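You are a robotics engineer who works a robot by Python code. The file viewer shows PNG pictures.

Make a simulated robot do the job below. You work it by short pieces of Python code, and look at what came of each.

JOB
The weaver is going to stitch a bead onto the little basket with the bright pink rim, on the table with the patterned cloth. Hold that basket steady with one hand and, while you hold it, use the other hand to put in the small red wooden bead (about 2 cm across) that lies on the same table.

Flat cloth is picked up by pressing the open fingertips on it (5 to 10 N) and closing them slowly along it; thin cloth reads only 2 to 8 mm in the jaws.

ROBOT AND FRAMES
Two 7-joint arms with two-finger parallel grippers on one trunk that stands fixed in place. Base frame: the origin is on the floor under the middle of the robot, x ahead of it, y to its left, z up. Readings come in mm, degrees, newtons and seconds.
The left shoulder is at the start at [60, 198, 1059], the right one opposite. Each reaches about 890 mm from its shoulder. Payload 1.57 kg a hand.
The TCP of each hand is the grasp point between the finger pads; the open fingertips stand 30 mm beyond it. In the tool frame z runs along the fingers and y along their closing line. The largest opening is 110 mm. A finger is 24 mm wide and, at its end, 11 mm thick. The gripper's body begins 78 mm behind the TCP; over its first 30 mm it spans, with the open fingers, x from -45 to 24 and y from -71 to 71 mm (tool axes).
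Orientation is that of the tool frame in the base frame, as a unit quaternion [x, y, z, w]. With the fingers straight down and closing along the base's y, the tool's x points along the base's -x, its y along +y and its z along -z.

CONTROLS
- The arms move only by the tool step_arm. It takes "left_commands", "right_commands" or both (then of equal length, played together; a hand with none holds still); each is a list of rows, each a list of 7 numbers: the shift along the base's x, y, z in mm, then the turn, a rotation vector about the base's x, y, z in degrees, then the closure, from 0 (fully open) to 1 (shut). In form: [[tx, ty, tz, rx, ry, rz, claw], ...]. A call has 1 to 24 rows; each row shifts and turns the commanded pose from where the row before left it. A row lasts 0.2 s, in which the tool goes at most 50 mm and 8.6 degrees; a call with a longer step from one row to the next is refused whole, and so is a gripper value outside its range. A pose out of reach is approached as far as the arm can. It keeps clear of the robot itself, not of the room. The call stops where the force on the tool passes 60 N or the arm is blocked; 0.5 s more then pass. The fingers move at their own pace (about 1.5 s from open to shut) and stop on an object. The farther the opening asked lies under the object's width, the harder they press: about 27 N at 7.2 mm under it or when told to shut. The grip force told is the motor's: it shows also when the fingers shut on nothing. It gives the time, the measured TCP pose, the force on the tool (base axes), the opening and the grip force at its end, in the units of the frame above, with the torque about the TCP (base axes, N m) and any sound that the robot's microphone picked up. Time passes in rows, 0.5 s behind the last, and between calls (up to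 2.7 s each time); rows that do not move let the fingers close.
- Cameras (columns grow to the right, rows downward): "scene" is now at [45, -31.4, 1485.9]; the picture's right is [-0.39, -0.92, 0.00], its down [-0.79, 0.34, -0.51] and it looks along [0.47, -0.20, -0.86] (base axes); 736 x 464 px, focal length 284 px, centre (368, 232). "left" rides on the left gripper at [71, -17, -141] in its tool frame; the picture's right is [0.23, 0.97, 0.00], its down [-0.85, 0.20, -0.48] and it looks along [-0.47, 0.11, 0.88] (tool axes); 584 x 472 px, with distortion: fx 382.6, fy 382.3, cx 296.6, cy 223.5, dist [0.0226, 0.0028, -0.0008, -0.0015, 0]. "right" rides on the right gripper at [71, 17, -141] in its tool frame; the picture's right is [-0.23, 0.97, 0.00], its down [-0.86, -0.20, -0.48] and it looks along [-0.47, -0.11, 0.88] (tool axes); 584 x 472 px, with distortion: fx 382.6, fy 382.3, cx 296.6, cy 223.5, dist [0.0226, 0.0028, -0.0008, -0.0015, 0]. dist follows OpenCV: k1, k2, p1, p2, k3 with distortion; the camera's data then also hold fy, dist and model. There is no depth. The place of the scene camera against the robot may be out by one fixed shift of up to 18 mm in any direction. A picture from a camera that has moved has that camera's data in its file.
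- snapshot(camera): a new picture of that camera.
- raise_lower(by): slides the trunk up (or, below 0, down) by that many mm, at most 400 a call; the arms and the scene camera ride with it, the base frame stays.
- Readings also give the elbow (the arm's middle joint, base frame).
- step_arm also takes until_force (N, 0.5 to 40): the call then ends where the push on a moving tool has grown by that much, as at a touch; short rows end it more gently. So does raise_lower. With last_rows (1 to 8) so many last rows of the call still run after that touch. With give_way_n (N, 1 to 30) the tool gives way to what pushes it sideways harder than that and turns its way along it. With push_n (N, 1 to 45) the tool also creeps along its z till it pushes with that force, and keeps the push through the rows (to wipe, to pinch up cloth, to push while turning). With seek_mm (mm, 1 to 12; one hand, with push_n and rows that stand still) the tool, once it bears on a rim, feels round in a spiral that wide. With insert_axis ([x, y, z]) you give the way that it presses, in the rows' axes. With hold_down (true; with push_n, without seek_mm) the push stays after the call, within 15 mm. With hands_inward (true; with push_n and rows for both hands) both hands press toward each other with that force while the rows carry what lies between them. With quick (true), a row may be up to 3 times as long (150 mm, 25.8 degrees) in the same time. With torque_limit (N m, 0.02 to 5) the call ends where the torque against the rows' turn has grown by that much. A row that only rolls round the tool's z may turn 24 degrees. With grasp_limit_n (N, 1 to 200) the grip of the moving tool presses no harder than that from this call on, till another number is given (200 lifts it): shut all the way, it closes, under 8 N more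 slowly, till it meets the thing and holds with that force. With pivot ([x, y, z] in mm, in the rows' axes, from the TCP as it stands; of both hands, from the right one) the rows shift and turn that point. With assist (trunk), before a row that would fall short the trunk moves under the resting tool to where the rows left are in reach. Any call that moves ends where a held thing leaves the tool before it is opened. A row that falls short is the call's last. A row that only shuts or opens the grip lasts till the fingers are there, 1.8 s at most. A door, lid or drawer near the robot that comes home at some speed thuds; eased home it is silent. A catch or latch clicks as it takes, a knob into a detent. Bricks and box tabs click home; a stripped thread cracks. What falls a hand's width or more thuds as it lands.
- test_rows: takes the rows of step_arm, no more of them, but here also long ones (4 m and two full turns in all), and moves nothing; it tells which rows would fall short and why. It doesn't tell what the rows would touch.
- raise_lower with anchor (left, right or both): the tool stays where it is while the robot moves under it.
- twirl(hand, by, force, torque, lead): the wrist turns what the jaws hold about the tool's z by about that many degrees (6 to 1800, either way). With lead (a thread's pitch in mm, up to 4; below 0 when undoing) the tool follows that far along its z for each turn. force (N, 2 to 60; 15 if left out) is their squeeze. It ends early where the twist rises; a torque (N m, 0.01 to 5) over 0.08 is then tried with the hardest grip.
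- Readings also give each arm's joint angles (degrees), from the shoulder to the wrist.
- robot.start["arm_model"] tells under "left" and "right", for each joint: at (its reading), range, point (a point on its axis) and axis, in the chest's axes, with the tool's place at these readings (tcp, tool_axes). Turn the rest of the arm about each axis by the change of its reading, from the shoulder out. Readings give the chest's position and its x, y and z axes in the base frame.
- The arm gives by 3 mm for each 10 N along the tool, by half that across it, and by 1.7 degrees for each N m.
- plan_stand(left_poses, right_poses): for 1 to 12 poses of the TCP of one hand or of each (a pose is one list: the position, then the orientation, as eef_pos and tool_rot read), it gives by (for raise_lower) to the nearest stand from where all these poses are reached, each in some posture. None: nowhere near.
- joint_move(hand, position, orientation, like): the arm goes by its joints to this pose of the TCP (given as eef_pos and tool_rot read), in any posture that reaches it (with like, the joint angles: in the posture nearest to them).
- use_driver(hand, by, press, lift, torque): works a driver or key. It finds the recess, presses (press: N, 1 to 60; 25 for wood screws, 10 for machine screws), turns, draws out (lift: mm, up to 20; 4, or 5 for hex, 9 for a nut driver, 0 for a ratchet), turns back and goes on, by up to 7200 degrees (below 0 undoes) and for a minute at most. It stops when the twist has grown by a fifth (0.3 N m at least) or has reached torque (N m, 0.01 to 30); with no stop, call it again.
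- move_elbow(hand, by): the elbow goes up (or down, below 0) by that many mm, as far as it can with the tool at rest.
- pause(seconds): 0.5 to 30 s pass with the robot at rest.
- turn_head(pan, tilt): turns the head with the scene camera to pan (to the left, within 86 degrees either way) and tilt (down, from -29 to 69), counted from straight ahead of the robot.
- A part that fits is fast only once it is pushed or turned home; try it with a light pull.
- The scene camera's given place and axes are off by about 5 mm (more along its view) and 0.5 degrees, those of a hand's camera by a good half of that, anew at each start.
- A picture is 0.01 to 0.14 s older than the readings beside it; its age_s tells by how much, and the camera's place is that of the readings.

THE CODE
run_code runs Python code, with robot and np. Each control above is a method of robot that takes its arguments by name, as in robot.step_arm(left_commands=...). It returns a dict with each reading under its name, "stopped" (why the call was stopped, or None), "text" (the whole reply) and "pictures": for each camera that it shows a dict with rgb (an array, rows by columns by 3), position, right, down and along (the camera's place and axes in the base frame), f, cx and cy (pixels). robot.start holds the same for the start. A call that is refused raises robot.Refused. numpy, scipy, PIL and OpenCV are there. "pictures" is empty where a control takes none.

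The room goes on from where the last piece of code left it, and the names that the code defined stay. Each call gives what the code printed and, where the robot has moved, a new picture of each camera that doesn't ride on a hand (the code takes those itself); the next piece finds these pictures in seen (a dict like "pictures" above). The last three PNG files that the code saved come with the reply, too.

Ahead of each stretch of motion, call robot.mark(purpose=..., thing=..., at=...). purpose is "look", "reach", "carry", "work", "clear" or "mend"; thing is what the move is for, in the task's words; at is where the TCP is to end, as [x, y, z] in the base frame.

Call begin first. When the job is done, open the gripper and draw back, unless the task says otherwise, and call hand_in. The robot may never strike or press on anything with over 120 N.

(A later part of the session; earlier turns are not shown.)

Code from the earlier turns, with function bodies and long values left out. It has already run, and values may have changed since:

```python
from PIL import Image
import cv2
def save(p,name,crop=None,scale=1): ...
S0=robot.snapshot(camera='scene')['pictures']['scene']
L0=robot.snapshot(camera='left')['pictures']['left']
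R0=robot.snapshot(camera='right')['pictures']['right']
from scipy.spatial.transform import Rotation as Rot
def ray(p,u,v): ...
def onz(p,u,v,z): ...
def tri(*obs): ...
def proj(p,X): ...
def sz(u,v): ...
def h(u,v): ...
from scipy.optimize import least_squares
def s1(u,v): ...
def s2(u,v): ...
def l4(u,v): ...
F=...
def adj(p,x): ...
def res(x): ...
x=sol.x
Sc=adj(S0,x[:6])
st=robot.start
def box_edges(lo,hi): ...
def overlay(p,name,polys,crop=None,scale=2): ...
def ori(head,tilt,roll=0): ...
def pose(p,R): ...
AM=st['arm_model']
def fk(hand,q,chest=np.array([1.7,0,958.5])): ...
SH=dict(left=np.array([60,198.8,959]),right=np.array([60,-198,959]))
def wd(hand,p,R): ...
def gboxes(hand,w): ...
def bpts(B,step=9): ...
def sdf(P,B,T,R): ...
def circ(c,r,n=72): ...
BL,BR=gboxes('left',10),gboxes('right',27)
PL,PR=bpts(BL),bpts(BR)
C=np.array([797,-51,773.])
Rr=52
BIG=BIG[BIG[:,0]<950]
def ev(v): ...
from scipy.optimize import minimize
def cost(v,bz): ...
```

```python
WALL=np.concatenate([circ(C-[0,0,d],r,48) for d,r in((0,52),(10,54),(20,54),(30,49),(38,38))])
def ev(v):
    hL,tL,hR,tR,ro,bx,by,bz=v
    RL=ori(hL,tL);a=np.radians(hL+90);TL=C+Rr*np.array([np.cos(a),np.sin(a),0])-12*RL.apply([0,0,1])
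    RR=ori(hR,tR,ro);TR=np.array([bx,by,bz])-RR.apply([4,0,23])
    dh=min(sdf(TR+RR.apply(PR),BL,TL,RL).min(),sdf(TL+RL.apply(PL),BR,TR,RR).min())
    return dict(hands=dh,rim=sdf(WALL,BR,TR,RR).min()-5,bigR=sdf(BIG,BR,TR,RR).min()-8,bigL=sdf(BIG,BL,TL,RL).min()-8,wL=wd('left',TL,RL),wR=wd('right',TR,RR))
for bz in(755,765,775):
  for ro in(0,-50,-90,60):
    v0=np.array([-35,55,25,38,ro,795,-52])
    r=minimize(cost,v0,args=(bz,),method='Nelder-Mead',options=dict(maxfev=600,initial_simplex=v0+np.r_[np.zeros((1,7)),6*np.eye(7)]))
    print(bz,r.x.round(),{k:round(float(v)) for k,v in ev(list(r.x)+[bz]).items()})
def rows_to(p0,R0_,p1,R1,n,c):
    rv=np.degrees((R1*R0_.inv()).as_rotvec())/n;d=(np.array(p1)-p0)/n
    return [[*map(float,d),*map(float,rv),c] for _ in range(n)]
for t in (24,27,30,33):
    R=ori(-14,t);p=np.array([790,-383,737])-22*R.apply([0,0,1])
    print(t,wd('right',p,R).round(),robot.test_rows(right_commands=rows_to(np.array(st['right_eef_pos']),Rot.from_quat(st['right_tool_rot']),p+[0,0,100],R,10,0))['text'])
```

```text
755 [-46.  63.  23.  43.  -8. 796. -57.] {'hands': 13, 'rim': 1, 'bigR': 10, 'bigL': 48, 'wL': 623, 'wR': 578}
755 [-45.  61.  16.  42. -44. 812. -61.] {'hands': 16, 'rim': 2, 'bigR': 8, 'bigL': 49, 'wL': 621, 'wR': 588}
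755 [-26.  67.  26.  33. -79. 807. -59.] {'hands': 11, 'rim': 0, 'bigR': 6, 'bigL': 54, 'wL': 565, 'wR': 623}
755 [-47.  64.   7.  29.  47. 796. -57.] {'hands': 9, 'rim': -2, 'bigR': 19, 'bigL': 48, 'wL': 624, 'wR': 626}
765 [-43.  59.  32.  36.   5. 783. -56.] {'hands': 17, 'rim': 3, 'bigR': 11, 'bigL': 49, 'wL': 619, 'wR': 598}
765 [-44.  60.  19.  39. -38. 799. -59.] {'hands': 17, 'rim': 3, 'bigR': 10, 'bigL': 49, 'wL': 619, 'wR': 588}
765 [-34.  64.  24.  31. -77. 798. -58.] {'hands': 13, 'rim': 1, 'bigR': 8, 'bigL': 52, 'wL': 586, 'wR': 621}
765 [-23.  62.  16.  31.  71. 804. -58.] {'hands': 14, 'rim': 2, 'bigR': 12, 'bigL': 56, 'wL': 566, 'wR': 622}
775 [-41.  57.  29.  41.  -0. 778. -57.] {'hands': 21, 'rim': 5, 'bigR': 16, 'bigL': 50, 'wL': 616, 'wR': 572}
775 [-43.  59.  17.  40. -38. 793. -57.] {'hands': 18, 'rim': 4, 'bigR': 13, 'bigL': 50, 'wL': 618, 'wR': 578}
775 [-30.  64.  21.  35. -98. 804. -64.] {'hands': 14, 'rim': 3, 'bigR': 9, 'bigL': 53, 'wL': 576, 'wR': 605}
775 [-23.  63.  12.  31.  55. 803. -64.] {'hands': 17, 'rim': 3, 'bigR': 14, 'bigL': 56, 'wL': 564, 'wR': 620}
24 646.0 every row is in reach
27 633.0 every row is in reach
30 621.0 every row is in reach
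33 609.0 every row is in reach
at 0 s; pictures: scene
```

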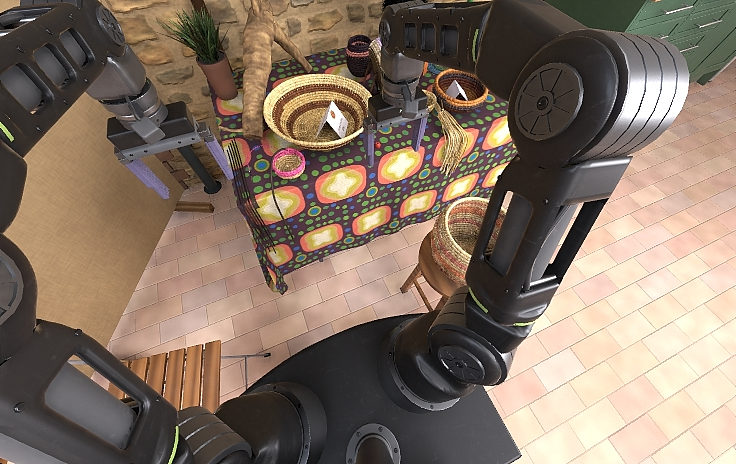

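```python
from scipy.interpolate import PchipInterpolator, CubicSpline
from scipy.spatial.transform import Slerp
cur=dict(st)
def upd(r):
    cur.update({k:v for k,v in r.items() if k not in('pictures','text')});print(r['text']);return r
def P_(hand): return np.array(cur[hand+'_eef_pos'],float)
def R_(hand): return Rot.from_quat(cur[hand+'_tool_rot'])
def path(hand,wps,n,c0,c1=None,p0=None,r0=None):
    c1=c0 if c1 is None else c1
    Ps=np.array([P_(hand) if p0 is None else p0]+[w[0] for w in wps],float);Rs=Rot.concatenate([R_(hand) if r0 is None else r0]+[w[1] for w in wps])
    d=np.r_[0,np.cumsum([max(np.linalg.norm(Ps[i+1]-Ps[i]),4*np.degrees((Rs[i+1]*Rs[i].inv()).magnitude()),1e-3) for i in range(len(wps))])];d/=d[-1]
    t=np.linspace(0,1,n+1);s=np.clip(.25*t+.75*(3*t**2-2*t**3),0,1)
    Q=PchipInterpolator(d,Ps)(s);RR=Slerp(d,Rs)(s)
    rows=[[*map(float,Q[i+1]-Q[i]),*map(float,np.degrees((RR[i+1]*RR[i].inv()).as_rotvec())),float(c0+(c1-c0)*min(1,(i+1)/(.7*n)))] for i in range(n)]
    return rows,Q,RR
print('panel',onz(Sc,185,187,0).round(),onz(Sc,108,345,0).round())
RLp=ori(-43,45);TLp=np.array([762,52,858.])
RRp=ori(15,37);TRp=np.array([790,-383,737])-122*RRp.apply([0,0,1])
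robot.mark(purpose='reach',thing='little basket with the bright pink rim (left hand) and red wooden bead (right hand)',at=[float(v) for v in TLp])
upd(robot.raise_lower(by=-120))
lr,_,_=path('left',[(TLp,RLp)],11,0,.64);rr,_,_=path('right',[(TRp,RRp)],11,0,.55)
t=robot.test_rows(left_commands=lr,right_commands=rr)['text'];print(t)
if 'every row is in reach' in t and not cur.get('stopped'):
    upd(robot.step_arm(left_commands=lr,right_commands=rr))
    L1=robot.snapshot(camera='left')['pictures']['left'];R1=robot.snapshot(camera='right')['pictures']['right']
    save(L1,'l.png',None,2);save(R1,'r.png',None,2)
```

```text
panel [1667.  623.    0.] [ 767. 1064.    0.]
time: 2.0
left_eef_pos: [514.5, 136.5, 963.8]
left_tool_rot: [0.0, 1.0, -0.001, 0.0]
left_force: [-1.0, 0.0, 0.2]
left_torque: [0.01, -0.01, 0.0]
left_opening: 109.8
left_grip_force: 0.0
left_joint angles: [-48.1, 25.2, -40.8, 82.9, -3.7, 80.9, 10.3]
left_elbow: [182.8, 194.8, 1222.7]
right_eef_pos: [493.1, -281.1, 898.4]
right_tool_rot: [0.0, 1.0, 0.001, 0.0]
right_force: [0.4, 0.0, 0.4]
right_torque: [0.01, -0.04, -0.05]
right_opening: 110.1
right_grip_force: 0.0
right_joint angles: [-26.8, 14.6, -32.7, 96.1, -12.9, 70.3, -0.7]
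right_elbow: [164.3, -267.5, 1222.9]
trunk travel left (down, up): [-387.0, 203.0]
chest position: [1.8, -1.0, 938.2]
chest axes: [[1.0, 0.0, -0.0016], [0.0, 1.0, 0.0004], [0.0016, -0.0004, 1.0]]
head pan, tilt: [-23.0, 59.1]
every row is in reach
time: 5.4
left_eef_pos: [762.3, 53.0, 857.0]
left_tool_rot: [0.338, 0.861, -0.138, 0.356]
left_force: [-0.6, -0.4, -0.2]
left_torque: [-0.01, 0.04, -0.03]
left_opening: 39.5
left_grip_force: 0.1
left_joint angles: [-8.5, 48.5, -4.8, 65.3, 21.4, 34.9, -56.5]
left_elbow: [313.9, 227.9, 1117.9]
right_eef_pos: [717.0, -400.1, 832.9]
right_tool_rot: [-0.122, 0.941, 0.04, 0.314]
right_force: [0.5, 0.3, 0.6]
right_torque: [0.0, 0.02, -0.03]
right_opening: 49.6
right_grip_force: 0.1
right_joint angles: [13.0, 38.1, -12.6, 68.0, 19.7, 39.4, -53.0]
right_elbow: [270.1, -329.2, 1128.9]
left joints allow a turn about the tool's z of: [150.0, -250.0]
right joints allow a turn about the tool's z of: [240.0, -150.0]
trunk travel left (down, up): [-387.0, 203.0]
chest position: [3.3, -0.7, 938.9]
chest axes: [[1.0, 0.0, -0.0026], [0.0, 1.0, 0.0007], [0.0026, -0.0007, 1.0]]
head pan, tilt: [-23.0, 59.1]
at 5 s; pictures: scene, l.png, r.png
```

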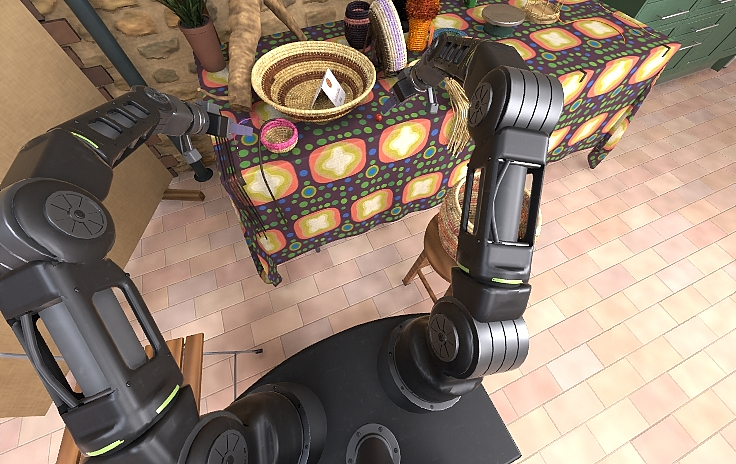

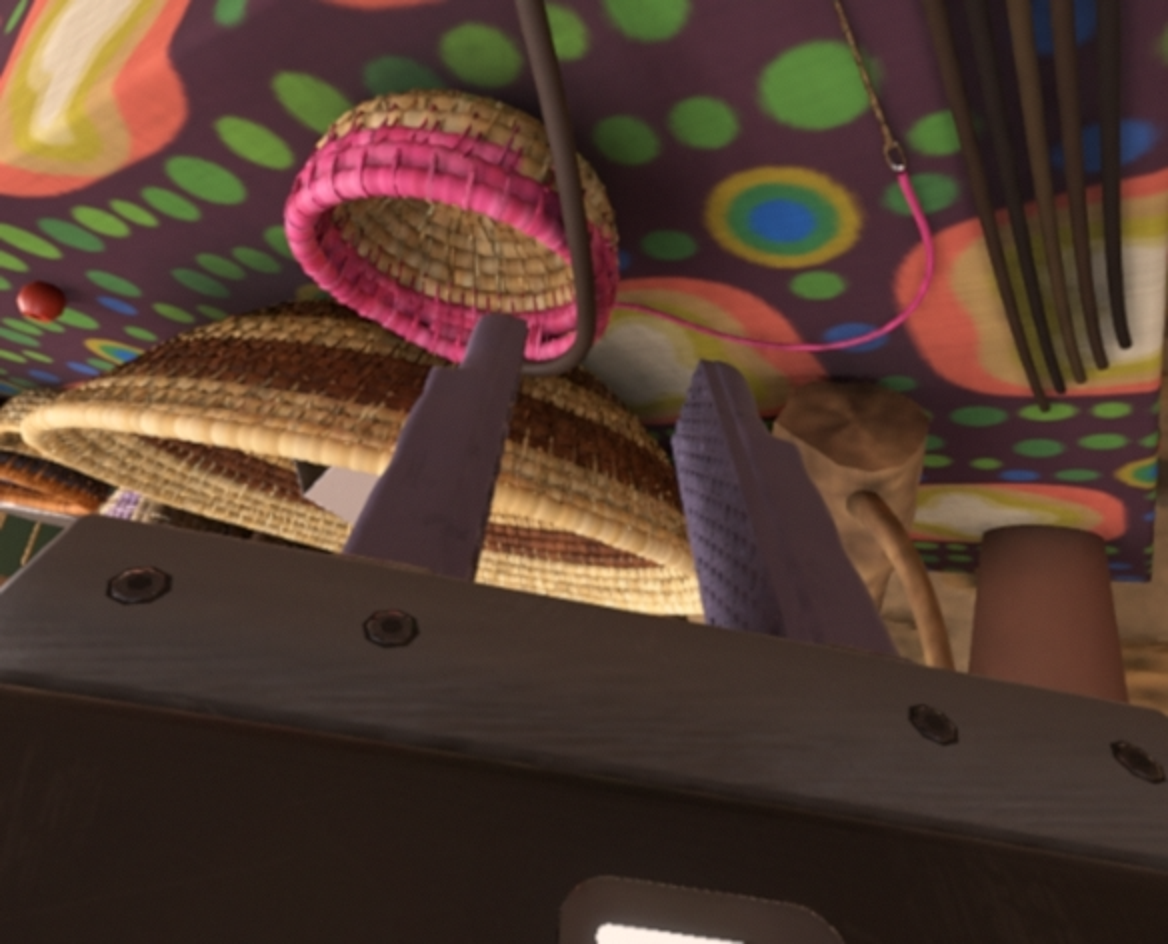

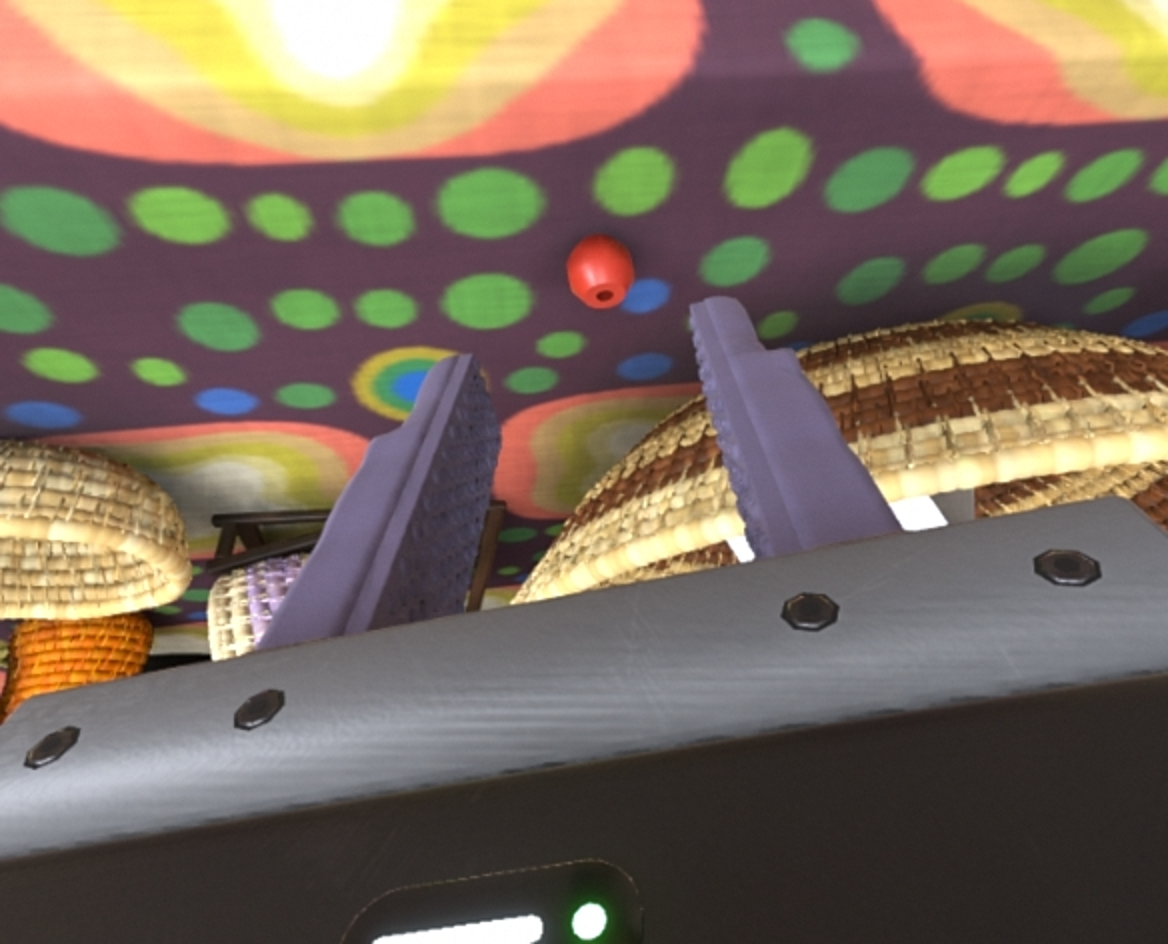

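```python
from scipy import ndimage as ni
S1=seen['scene']
pics=dict(S0=S0,S1=S1,L0=L0,L1=L1,R0=R0,R1=R1)
xs=np.arange(735,960,1.);ys=np.arange(-620,170,1.)
GX,GY=np.meshgrid(xs,ys,indexing='ij')
def ortho(p,z):
    uv=proj(p,np.c_[GX.ravel(),GY.ravel(),np.full(GX.size,z)]).reshape(*GX.shape,2).astype(np.float32)
    return cv2.remap(p['rgb'],uv[...,0],uv[...,1],cv2.INTER_CUBIC)
guess={k:(adj(p,x[:6]) if k[0]=='S' else p) for k,p in pics.items()}
dots={};ims=[]
for k,p in guess.items():
    o=ortho(p,727.);f=o.astype(float)
    m=ni.binary_opening((f[...,1]>f[...,0]*1.06)&(f[...,1]>f[...,2]*1.15),iterations=2)
    lab,n=ni.label(m);D=[]
    for i in range(1,n+1):
        I=np.argwhere(lab==i)
        if not 150<len(I)<2000: continue
        w=np.sqrt(np.linalg.eigvalsh(np.cov(I.T)))
        if abs(len(I)/(4*np.pi*w[0]*w[1])-1)>.015 or w[1]/w[0]>1.6: continue
        if (o[ni.binary_dilation(lab==i,iterations=3)].sum(1)==0).any(): continue
        c=I.mean(0);X=np.array([xs[0]+c[0],ys[0]+c[1],727]);D.append((X,proj(p,X)[0]))
        cv2.circle(o,(int(c[1]),int(c[0])),2,(255,0,0),-1)
    dots[k]=D
    if k in('S0','S1','L1','R1'): ims.append(o[::-1,::-1])
Image.fromarray(np.vstack(ims)).resize((1185,1350)).save('o.png')
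T_=[]
for k in('S1','S0','R1','L1','L0'):
    for X,uv in dots[k]:
        j=[t for t in T_ if np.linalg.norm(t['X']-X)<14 and k not in t['o']]
        if j: j[0]['o'][k]=uv
        else: T_.append(dict(X=X,o={k:uv}))
T_=[t for t in T_ if len(t['o'])>1 and any(k[0]!='S' for k in t['o'])]
print(len(T_),{k:sum(k in t['o'] for t in T_) for k in pics})
def adjc(p,e):
    M=np.array([p['right'],p['down'],p['along']]).T
    return adj(p,np.r_[M@e[:3],M@e[3:]])
free=[{c+'0':uv for c,uv in F[n].items()} for n in('ringA','ringB','ringC','ringD','ringF','blue')]
free.append(dict(S0=s2(478,452),L1=h(41,301),R1=h(600.5,271)))
Xf=np.concatenate([tri(*[(pics[k],*uv) for k,uv in o.items()])[0] for o in free]);nf=len(free)
def res2(v):
    cs={k:adjc(p,v[6*'SLR'.index(k[0]):][:6]) for k,p in pics.items()}
    r=[v[:3]/10,v[3:6]/.4,v[6:9]/2,v[9:12]/.25,v[12:15]/2,v[15:18]/.25]
    Pf=v[19:19+3*nf].reshape(-1,3);Pt=np.c_[v[19+3*nf:].reshape(-1,2),np.full(len(T_),v[18])]
    allP=np.r_[Pf,Pt];allo=free+[t['o'] for t in T_]
    for k in pics:
        I=[i for i,o in enumerate(allo) if k in o]
        r.append(((proj(cs[k],allP[I])-np.array([allo[i][k] for i in I]))/(.4 if k[0]=='S' else .7)).ravel())
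    return np.concatenate(r)
sol=least_squares(res2,np.r_[np.zeros(18),727,Xf,np.concatenate([t['X'][:2] for t in T_])],loss='soft_l1');v=sol.x
cov=np.linalg.inv(sol.jac.T@sol.jac);sd=np.sqrt(np.diag(cov))
print(sol.cost,len(sol.fun),v[:18].reshape(3,6).round(2),'table',v[18].round(1),sd[18].round(1))
bead=v[19+3*nf-3:19+3*nf];print('bead',bead.round(1),sd[19+3*nf-3:19+3*nf].round(1))
E={c:v[6*i:6*i+6].copy() for i,c in enumerate('SLR')};cs={k:adjc(p,E[k[0]]) for k,p in pics.items()}
print('bead dia',33.5/382.6*((bead-cs['R1']['position'])@cs['R1']['along']))
```

```text
35 {'S0': 29, 'S1': 32, 'L0': 6, 'L1': 17, 'R0': 0, 'R1': 25}
11.291856318151204 272 [[-5.45  1.74 -3.02 -0.12  0.03  0.23]
 [-0.17 -2.13 -1.15  0.16 -0.04 -0.14]
 [-0.16  0.68  3.99 -0.12  0.07  0.04]] table 730.0 1.5
bead [ 787.1 -380.1  740.2] [1.1 1.6 1.6]
bead dia 22.612506991700407
at 5 s; pictures: o.png
```

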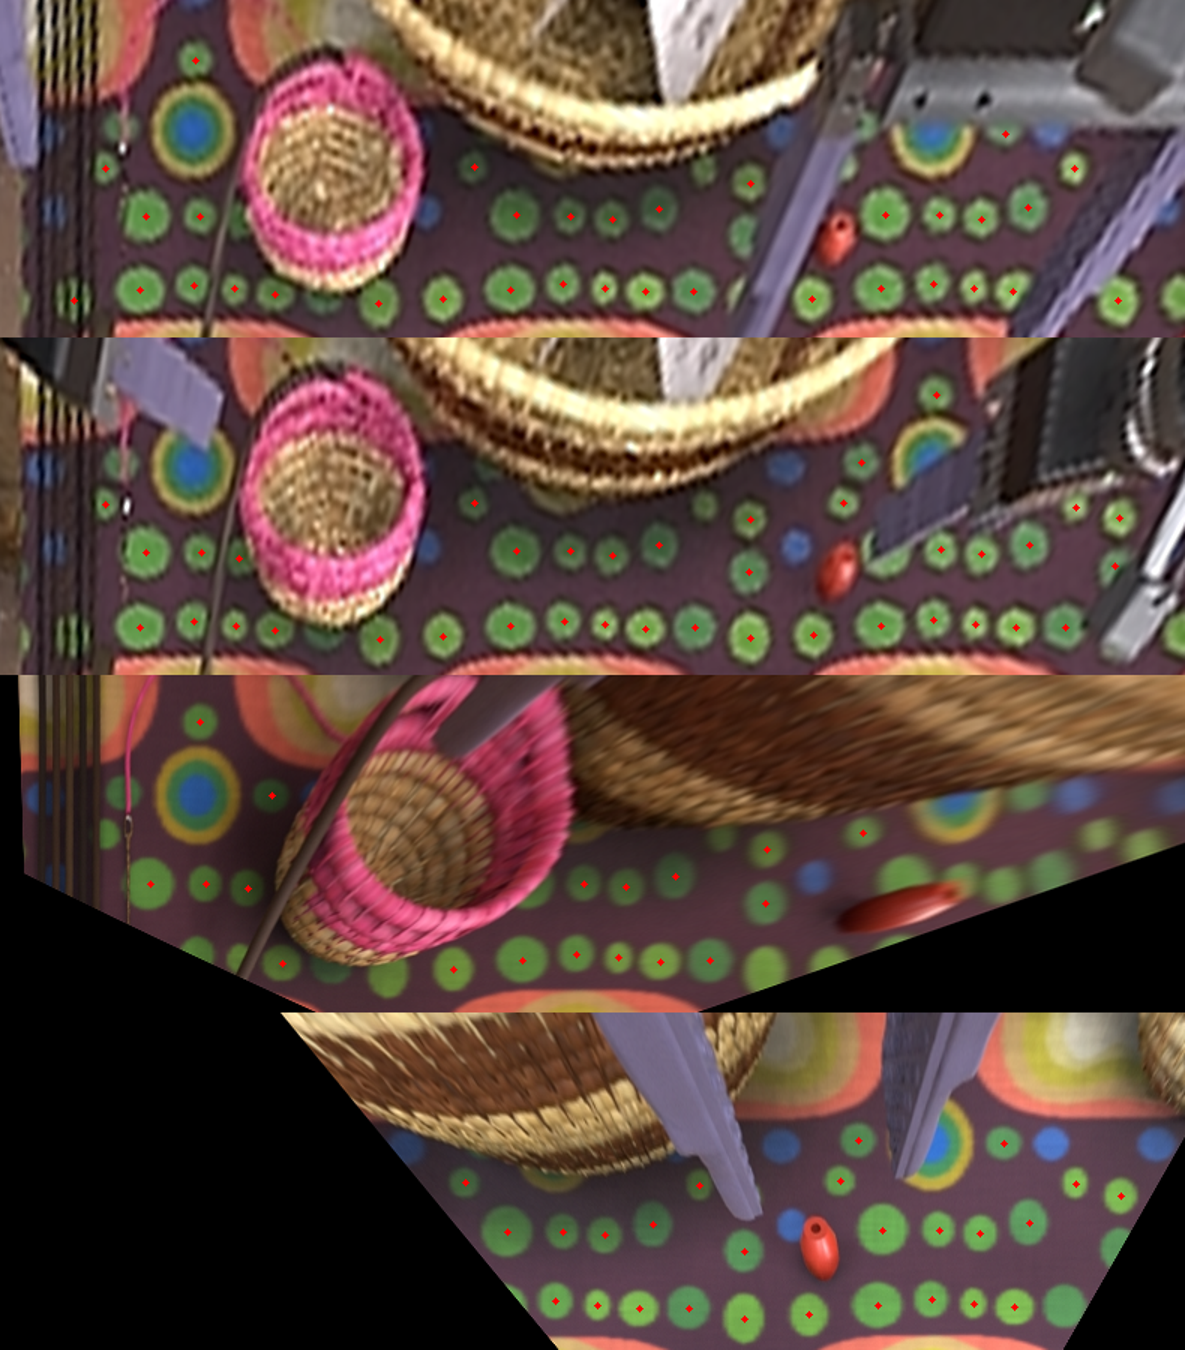

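```python
def fitcirc(obs,v0):
    def r(v):
        out=[]
        for k,uv in obs:
            o,d=ray(cs[k],*uv);P=circ(v[:3],v[3],720)
            out.append(np.linalg.norm(np.cross(P-o,d),axis=1).min()/(2 if k[0]=='S' else 1))
        return out
    s=least_squares(r,v0,diff_step=1e-3);return s.x,np.round(s.fun,1)
obs=[('L1',h(*uv)) for uv in[(302,225),(330,190),(380,180),(440,187),(500,205),(550,235),(320,272),(370,310),(420,335)]]+[('S0',s1(*uv)) for uv in[(488,440),(540,510),(620,530),(720,495),(788,420),(760,330),(670,290)]]+[('L0',l4(*uv)) for uv in[(595,465),(628,510),(638,560)]]
rim,e=fitcirc(obs,[797,-51,778,50]);print(rim.round(1),e)
obs=[('L1',h(*uv)) for uv in[(35,430),(100,415),(200,425),(300,441),(380,460),(510,497),(600,528),(680,568)]]+[('R1',h(*uv)) for uv in[(560,587),(640,551),(720,524),(900,482),(1000,463),(1150,446)]]+[('S0',sz(*uv)) for uv in[(262,310),(295,388),(370,440),(480,460),(580,440),(650,400),(600,205),(460,183),(330,210)]]
big,e=fitcirc(obs,[966,-225,830,205]);print(big.round(1),e)
pl=[(circ(rim[:3],rim[3]),(0,255,255)),(circ(big[:3],big[3]),(0,255,0))]
for z,r in((760,57),(745,52),(732,38)): pl.append((circ([*rim[:2],z],r),(255,255,0)))
def fing(hand,T=None,R=None,w=None):
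    T=P_(hand) if T is None else T;R=R_(hand) if R is None else R;w=cur[hand+'_opening'] if w is None else w
    return [([T+R.apply(a),T+R.apply(b)],(255,255,255)) for s in(1,-1) for a,b in box_edges((-12,w/2*s,-30),(12,(w/2+11)*s,30))]
overlay(cs['L1'],'l.png',pl+fing('left'),(120,20,420,260),4);Image.open('l.png').rotate(180).save('l.png')
overlay(cs['R1'],'r.png',fing('right'),(160,90,460,330),4)
save(S1,'s.png',(230,90,330,170),10)
```

```text
[804.4 -51.8 774.9  53.9] [1.3 0.2 0.6 0.3 0.2 1.  0.3 0.2 1.6 1.9 0.6 0.4 0.6 0.3 0.  1.4 2.  1.1
 0.9]
[ 957.1 -240.5  835.1  200.3] [5.  1.2 1.1 1.  0.2 2.1 3.2 5.4 2.5 3.5 3.5 2.  1.7 0.5 5.  0.1 0.4 1.1
 0.6 2.9 7.4 1.4 7. ]
at 5 s; pictures: l.png, r.png, s.png
```

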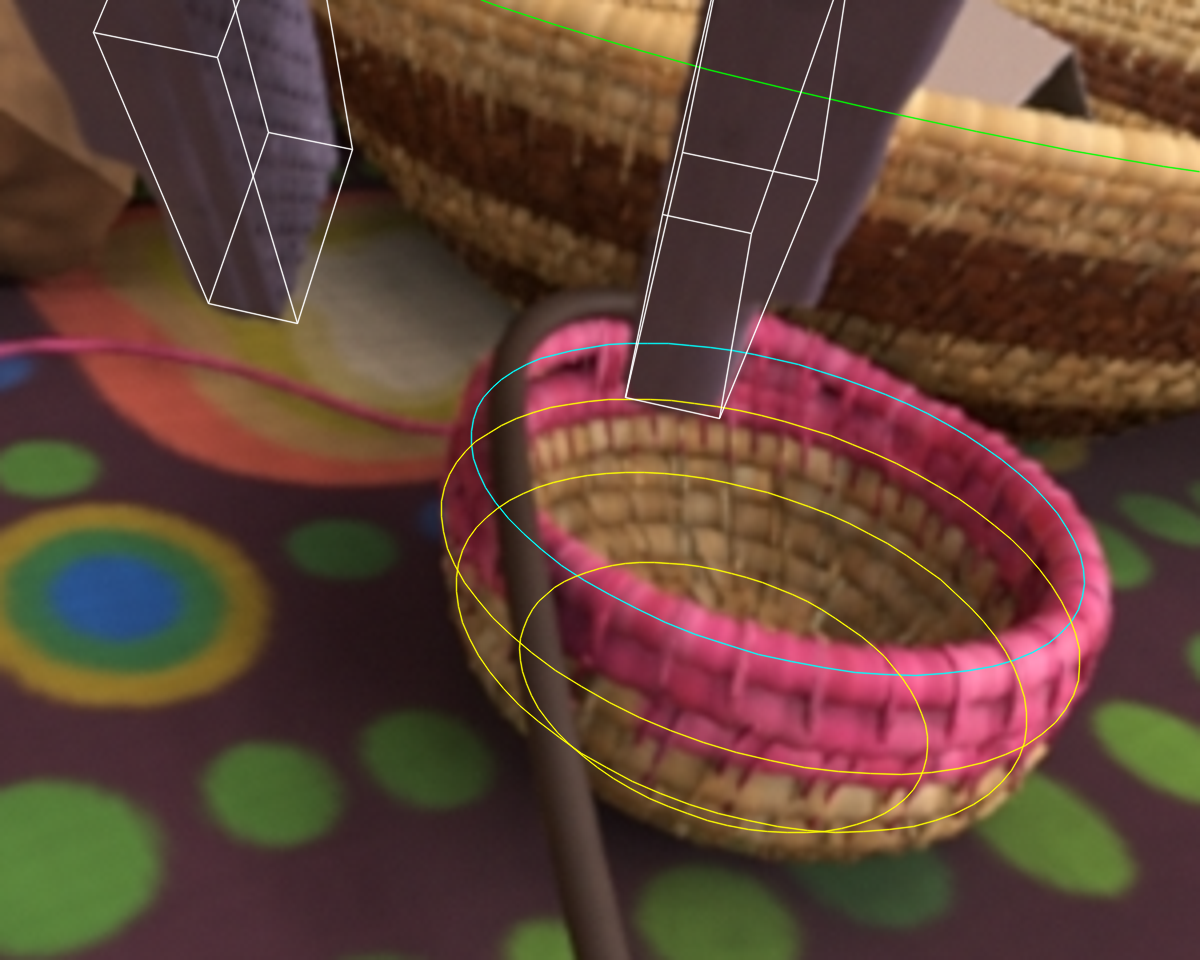

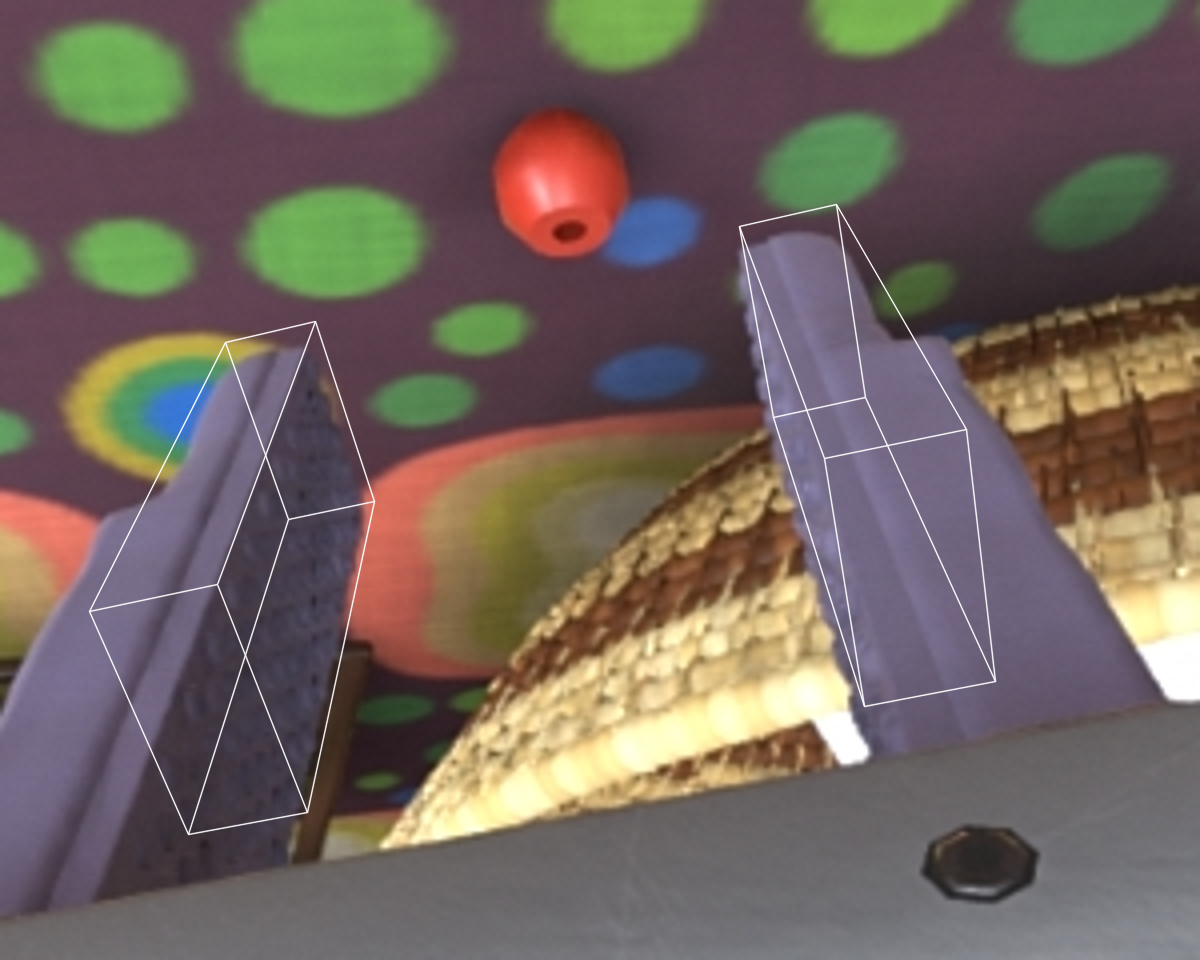

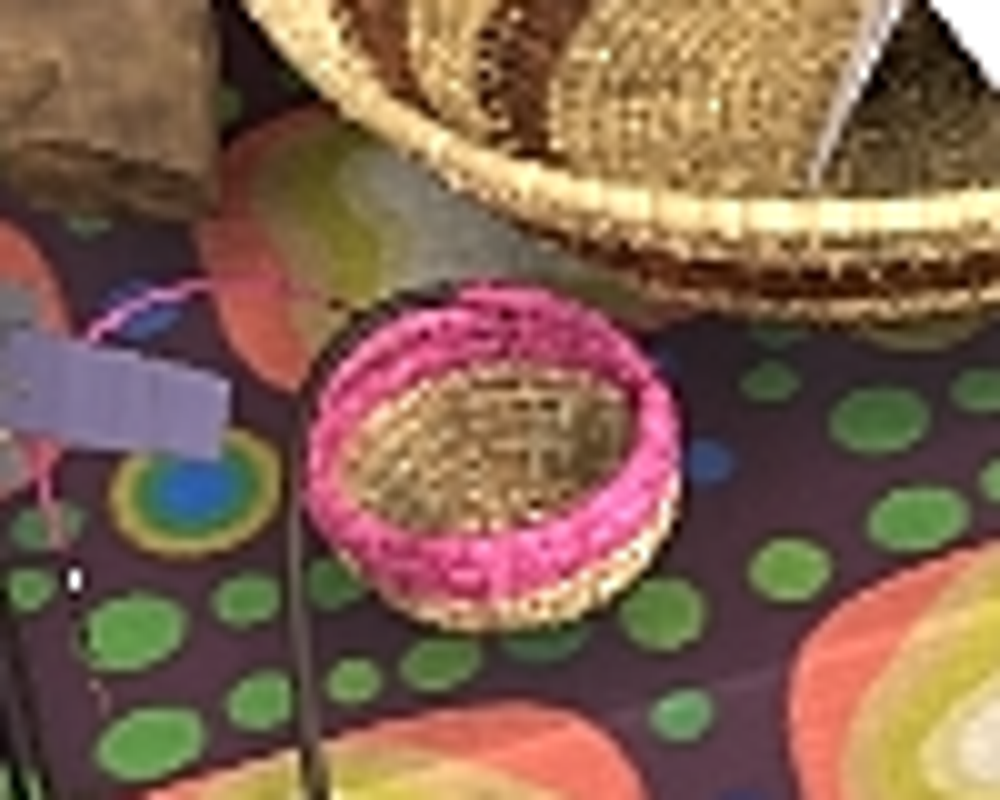

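```python
def lr4(u,v): return (120+(1200-u)/4-.5,20+(960-v)/4-.5)
def s3(u,v): return (230+u/10-.5,90+v/10-.5)
obs=[('L1',lr4(*uv)) for uv in[(590,335),(545,350),(475,440),(560,545),(650,600),(760,642),(870,665),(970,660),(1050,630),(1082,580),(1050,500),(970,428),(880,378),(780,332)]]+[('S0',s1(*uv)) for uv in[(488,440),(540,510),(620,530),(720,495),(788,420),(760,330),(670,290)]]+[('L0',l4(*uv)) for uv in[(590,465),(622,510),(636,560)]]+[('S1',s3(*uv)) for uv in[(320,450),(370,522),(460,550),(580,520),(660,440),(620,340),(520,296)]]
def helix(v,a=np.linspace(0,2*np.pi,1440)): return np.c_[v[0]+v[3]*np.cos(a),v[1]+v[3]*np.sin(a),v[2]+v[4]*(a/2/np.pi-.5)]
def r(v):
    P=helix(v);return [np.linalg.norm(np.cross(P-ray(cs[k],*uv)[0],ray(cs[k],*uv)[1]),axis=1).min()/(2 if k[0]=='S' else 1) for k,uv in obs]
s=least_squares(r,[*rim,8],diff_step=1e-3);hx=s.x;print(hx.round(1),np.round(s.fun,1))
sp=np.array([s3(*q) for q in[(450,292),(390,308),(335,355),(305,410),(296,500),(298,600),(305,700),(316,790)]])
spd=np.concatenate([np.linspace(a,b,30) for a,b in zip(sp[:-1],sp[1:])]);STR=[]
for uv in[lr4(600,302),lr4(530,322),lr4(508,380),lr4(512,470),lr4(530,600),lr4(560,770),lr4(598,950),h(530,5)]:
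    c=[tri((cs['L1'],*uv),(cs['S1'],*q)) for q in spd];b=min(c,key=lambda t:t[1][0]);STR.append(b[0]);print(b)
STR=np.array(STR)
pl=[(helix(hx),(0,255,255))]
for z,r_ in((763,59),(752,58),(741,52),(732,40)): pl.append((circ([*hx[:2],z],r_),(255,255,0)))
overlay(cs['L1'],'l.png',pl,(120,20,420,260),4);Image.open('l.png').rotate(180).save('l.png')
overlay(cs['L0'],'l0.png',pl,(110,210,210,290),9)
overlay(cs['S1'],'s.png',pl,(230,90,330,170),9)
obs=[('L1',h(*uv)) for uv in[(100,415),(200,425),(300,441),(380,460),(510,497),(600,528),(680,568)]]+[('R1',h(*uv)) for uv in[(640,551),(720,524),(900,482),(1000,463),(1150,446)]]+[('S0',sz(*uv)) for uv in[(295,388),(370,440),(480,460),(580,440),(650,400)]]+[('S1',s3(*uv)) for uv in[(280,10),(380,110),(560,185),(800,215),(980,205)]]
big,e=fitcirc(obs,big);print(big.round(1),e)
```

```text
[804.5 -51.9 776.8  53.6   3. ] [1.1 1.3 0.1 1.1 0.7 0.2 0.3 0.  0.3 0.7 1.2 0.6 0.3 3.1 1.8 0.  1.1 0.2
 0.3 0.6 0.3 2.1 0.4 0.7 1.3 0.4 1.  0.8 0.5 1.5 0.6]
(array([847.6, -42.5, 791. ]), [0.0, 0.0])
(array([863.3, -38.8, 779.8]), [0.0, 0.0])
(array([832.4, -11.3, 786.3]), [0.1, 0.1])
(array([810.7,   1.8, 782.9]), [0.0, 0.0])
(array([789.7,  11. , 774.3]), [0.2, 0.2])
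(array([768.4,  18.6, 763.6]), [0.2, 0.2])
(array([748.6,  24.8, 753.6]), [0.1, 0.1])
(array([740.3,  27. , 750.5]), [0.2, 0.2])
[ 953.8 -242.3  835.2  199.6] [0.7 1.  1.  0.4 1.7 2.6 3.9 2.6 2.6 1.2 1.  0.8 0.8 0.4 0.7 1.5 4.1 3.6
 2.  0.2 1.3 1.5]
at 5 s; pictures: l.png, l0.png, s.png
```

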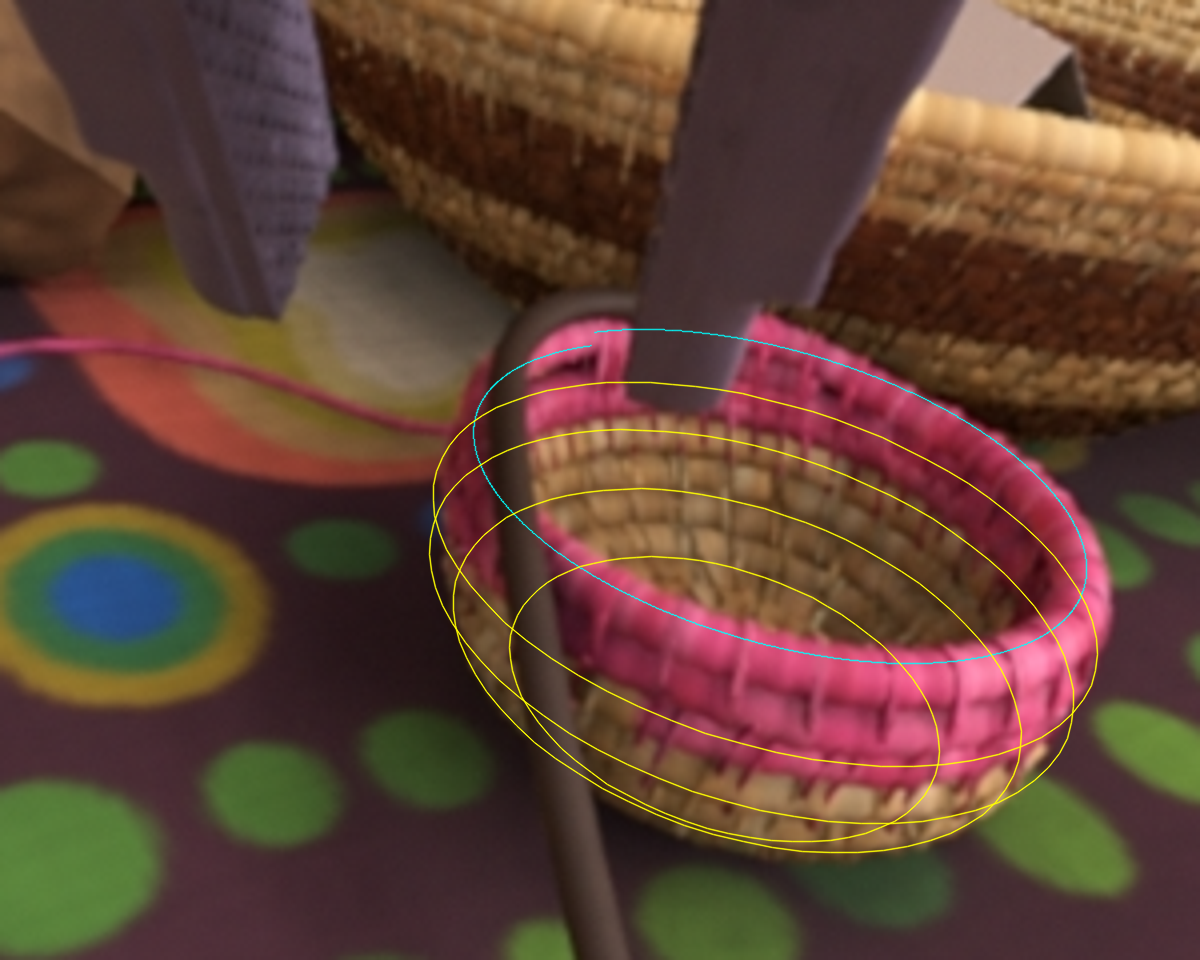

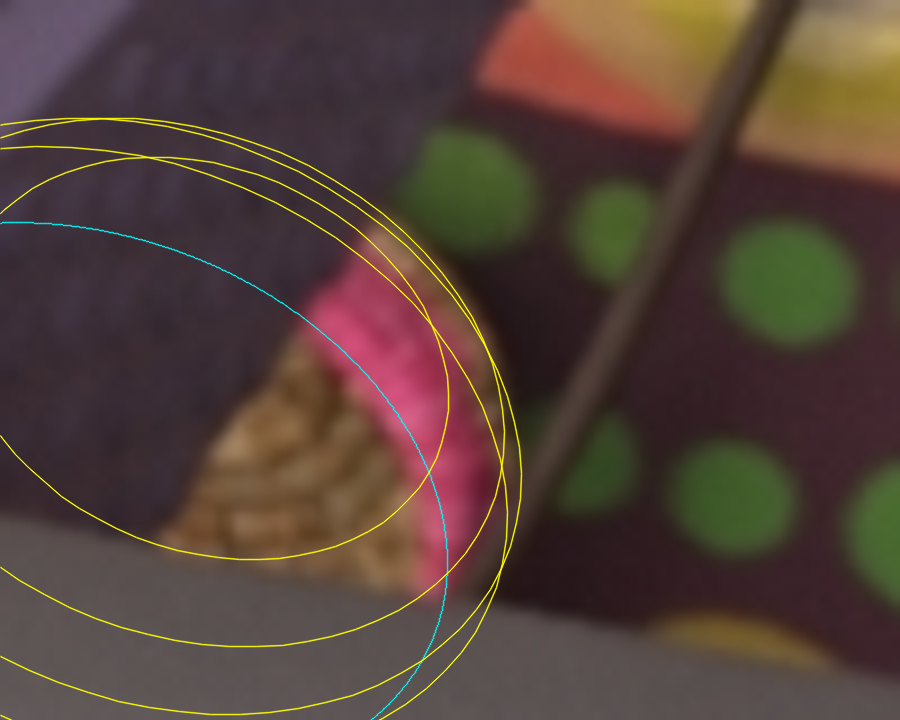

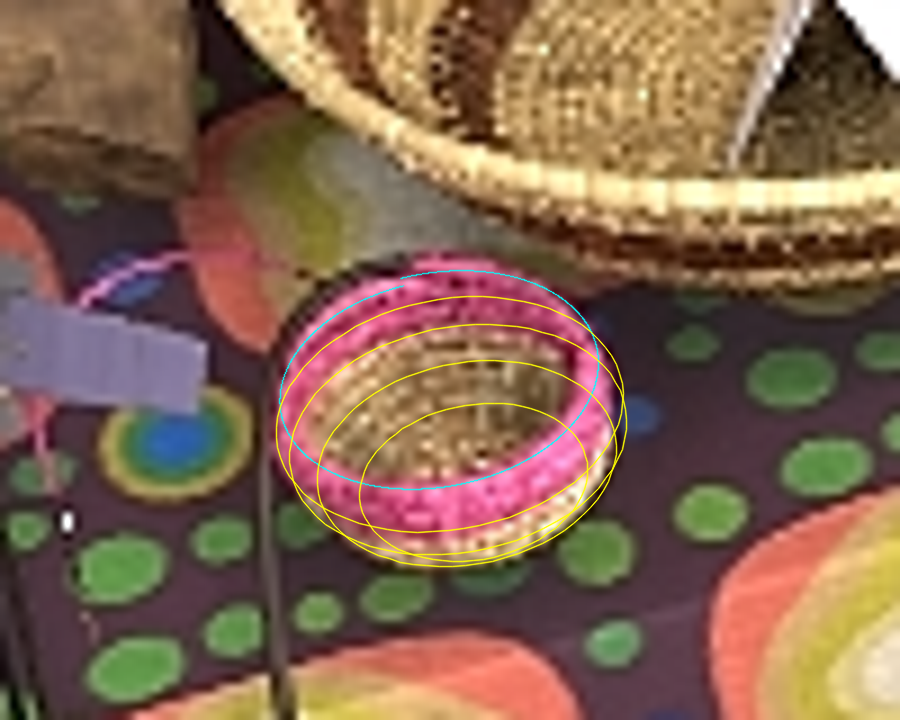

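```python
SH=dict(left=np.array([61.5,198,939]),right=np.array([61.5,-198.7,939]))
def gboxes(hand,w):
    cy=-17 if hand=='left' else 17
    B=[]
    for s in(1,-1):
        for (z0,z1,th) in((8,30,11),(-25,8,17),(-78,-25,20)):
            ys=sorted([s*w/2,s*(w/2+th)]);B.append(((-12,ys[0],z0),(12,ys[1],z1)))
    hw=max(57,w/2+16)
    B+=[((-45,-hw,-120),(24,hw,-78)),((-36,-36,-200),(36,36,-120)),((-45,-45,-290),(45,45,-200)),((35,cy-20,-180),(92,cy+20,-128))]
    return [(np.array(a,float),np.array(b,float)) for a,b in B]
BL,BR=gboxes('left',14),gboxes('right',29);PL,PR=bpts(BL),bpts(BR)
C=np.array([804.3,-52,776.5])
def mkwall(C): return np.concatenate([circ([*C[:2],z],r,60) for z,r in((776.5,53.6),(766,54),(755,53.5),(744,48),(736,38),(734,25),(734,10))])
WALL=mkwall(C);BIG=circ(big[:3],big[3],300);BIG=BIG[BIG[:,0]<950]
def lgrasp(hL,tL,zl=757):
    t=np.radians(tL);a=np.radians(hL);u=np.array([np.cos(a),np.sin(a),0]);n=np.array([-u[1],u[0],0])
    back=(781-zl)*np.tan(t);fr=24*np.cos(t);s0=(back-fr)/2;hc=(back+fr)/2
    rr=(np.sqrt(49.8**2-hc**2)+58)/2;R=ori(hL,tL)
    return np.array([*C[:2],zl])+rr*n+s0*u-R.apply([12,0,30]),R
boff=np.array([2,0,25.])
def ev(v):
    hL,tL,hR,tR,ro,bx,by,bz=v
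    TL,RL=lgrasp(hL,tL)
    RR=ori(hR,tR,ro);TR=np.array([bx,by,bz])-RR.apply(boff)
    dh=min(sdf(TR+RR.apply(PR),BL,TL,RL).min(),sdf(TL+RL.apply(PL),BR,TR,RR).min())
    return dict(hands=dh,rim=sdf(WALL,BR,TR,RR).min()-4,bigR=sdf(BIG,BR,TR,RR).min()-7,bigL=sdf(BIG,BL,TL,RL).min()-7,wL=wd('left',TL,RL),wR=wd('right',TR,RR))
def cost(v,L,bz):
    e=ev([*L,*v,bz]);m=np.array([e['hands']-8,e['rim']*1.5,e['bigR']-6,(630-e['wR'])])
    return np.log(np.exp(-m/2).sum())*2
for L in((-30,47),(-36,52),(-42,57)):
  for bz in(756,766):
    v0=np.array([25,40,0,800,-57])
    r=minimize(cost,v0,args=(L,bz),method='Nelder-Mead',options=dict(maxfev=400,initial_simplex=v0+np.r_[np.zeros((1,5)),6*np.eye(5)]))
    print(L,bz,r.x.round(),{k:round(float(v),1) for k,v in ev([*L,*r.x,bz]).items()})
    TL,RL=lgrasp(*L);RR=ori(*r.x[:3]);TR=np.array([*r.x[3:],bz])-RR.apply(boff)
    print('   ',robot.test_rows(left_commands=rows_to(P_('left'),R_('left'),TL,RL,10,.87),right_commands=rows_to(P_('right'),R_('right'),TR,RR,10,.75))['text'])
```

```text
(-30, 47) 756 [ 27.  48.  -4. 803. -57.] {'hands': 7.0, 'rim': -1.9, 'bigR': 6.0, 'bigL': 60.5, 'wL': 617.2, 'wR': 565.8}
    every row is in reach
(-30, 47) 766 [ 29.  48.  -1. 798. -56.] {'hands': 11.3, 'rim': 1.6, 'bigR': 10.7, 'bigL': 60.5, 'wL': 617.2, 'wR': 563.9}
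    every row is in reach
(-36, 52) 756 [ 26.  49.  -3. 806. -53.] {'hands': 8.7, 'rim': -0.3, 'bigR': 6.9, 'bigL': 58.1, 'wL': 618.0, 'wR': 566.2}
    every row is in reach
(-36, 52) 766 [ 26.  46.  -4. 799. -57.] {'hands': 12.8, 'rim': 2.9, 'bigR': 12.3, 'bigL': 58.1, 'wL': 618.0, 'wR': 569.6}
    every row is in reach
(-42, 57) 756 [ 23.  46.  -5. 806. -56.] {'hands': 10.6, 'rim': 0.9, 'bigR': 8.8, 'bigL': 55.4, 'wL': 624.7, 'wR': 571.1}
    every row is in reach
(-42, 57) 766 [ 24.  43.  -6. 800. -59.] {'hands': 14.5, 'rim': 4.0, 'bigR': 14.2, 'bigL': 55.4, 'wL': 624.7, 'wR': 575.4}
    every row is in reach
at 5 s; pictures: scene
```

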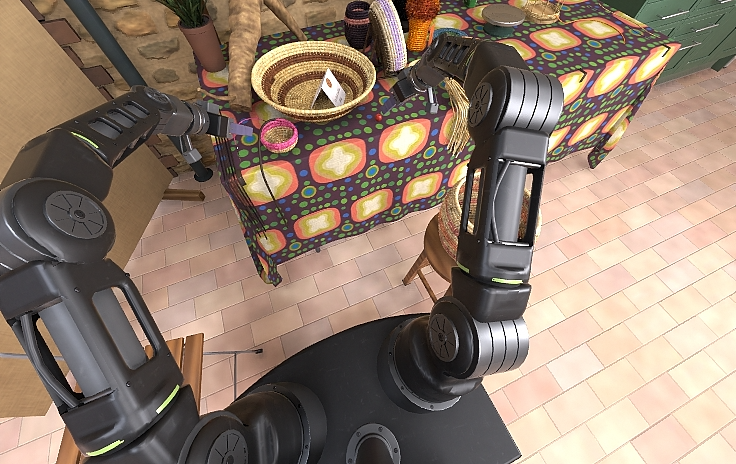

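```python
TL,RL=lgrasp(-42,57)
boff=np.array([6.3,0,23.6])
RG=ori(20,37);TG=bead-RG.apply(boff)
cl=sdf(BIG,gboxes('right',50),TG,RG).min()-7
print(TL.round(1),TG.round(1),'big rim clearance',cl,'wrist',wd('right',TG,RG),'low corner',(TG+RG.apply([12,0,30]))[2])
TG1=TG-22*RG.apply([0,0,1])
lr,Q,RQ=path('left',[(TL+[-15,13,32],ori(-42,54)),(TL,RL)],10,.64)
print('left wall clearance',[round(sdf(np.r_[WALL,STR[2:]],gboxes('left',39.5),q,r_).min()-4,1) for q,r_ in zip(Q,RQ)])
rr,_,_=path('right',[(TG1,RG)],10,.55)
t=robot.test_rows(left_commands=lr,right_commands=rr)['text'];print(t)
def snap(c): return adjc(robot.snapshot(camera=c)['pictures'][c],E[c[0].upper()])
if 'every row is in reach' in t and cl>8:
    robot.mark(purpose='reach',thing='little basket with the bright pink rim',at=[float(v) for v in TL])
    upd(robot.step_arm(left_commands=lr,right_commands=rr))
    L2,R2=snap('left'),snap('right')
    overlay(L2,'l.png',[(circ(C,53.6),(0,255,255))]);Image.open('l.png').rotate(180).save('l.png')
    overlay(R2,'r.png',fing('right')+[(circ(bead,11),(0,255,255))],(160,60,460,300),4)
    save(snap('scene'),'s.png',(200,80,330,180),8)
```

```text
[833.1 -10.  783.4] [ 778.5 -383.2  762.8] big rim clearance 23.107743619422227 wrist 625.4436676947284 low corner 731.6179986354334
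left wall clearance [np.float64(59.1), np.float64(54.4), np.float64(46.8), np.float64(38.0), np.float64(29.2), np.float64(20.1), np.float64(17.3), np.float64(13.8), np.float64(12.5), np.float64(10.5), np.float64(8.9)]
every row is in reach
time: 7.9
left_eef_pos: [831.9, -7.8, 783.6]
left_tool_rot: [0.317, 0.821, -0.171, 0.444]
left_force: [-0.3, -0.5, -0.3]
left_torque: [0.02, 0.0, -0.02]
left_opening: 39.5
left_grip_force: 0.0
left_joint angles: [-2.5, 71.2, 7.6, 44.0, 26.7, 25.9, -67.8]
left_elbow: [365.3, 203.7, 1004.5]
right_eef_pos: [766.5, -388.2, 783.0]
right_tool_rot: [-0.167, 0.933, 0.054, 0.314]
right_force: [-0.1, 0.6, 0.3]
right_torque: [0.0, 0.01, 0.0]
right_opening: 49.6
right_grip_force: 0.1
right_joint angles: [16.4, 54.0, -9.4, 48.3, 20.4, 44.7, -56.4]
right_elbow: [317.2, -329.7, 1054.0]
left joints allow a turn about the tool's z of: [130.0, -250.0]
right joints allow a turn about the tool's z of: [240.0, -130.0]
trunk travel left (down, up): [-387.0, 203.0]
chest position: [3.7, -0.8, 938.9]
chest axes: [[1.0, 0.0, -0.0029], [0.0, 1.0, 0.0008], [0.0029, -0.0008, 1.0]]
head pan, tilt: [-23.0, 59.1]
at 8 s; pictures: scene, l.png, r.png, s.png
```

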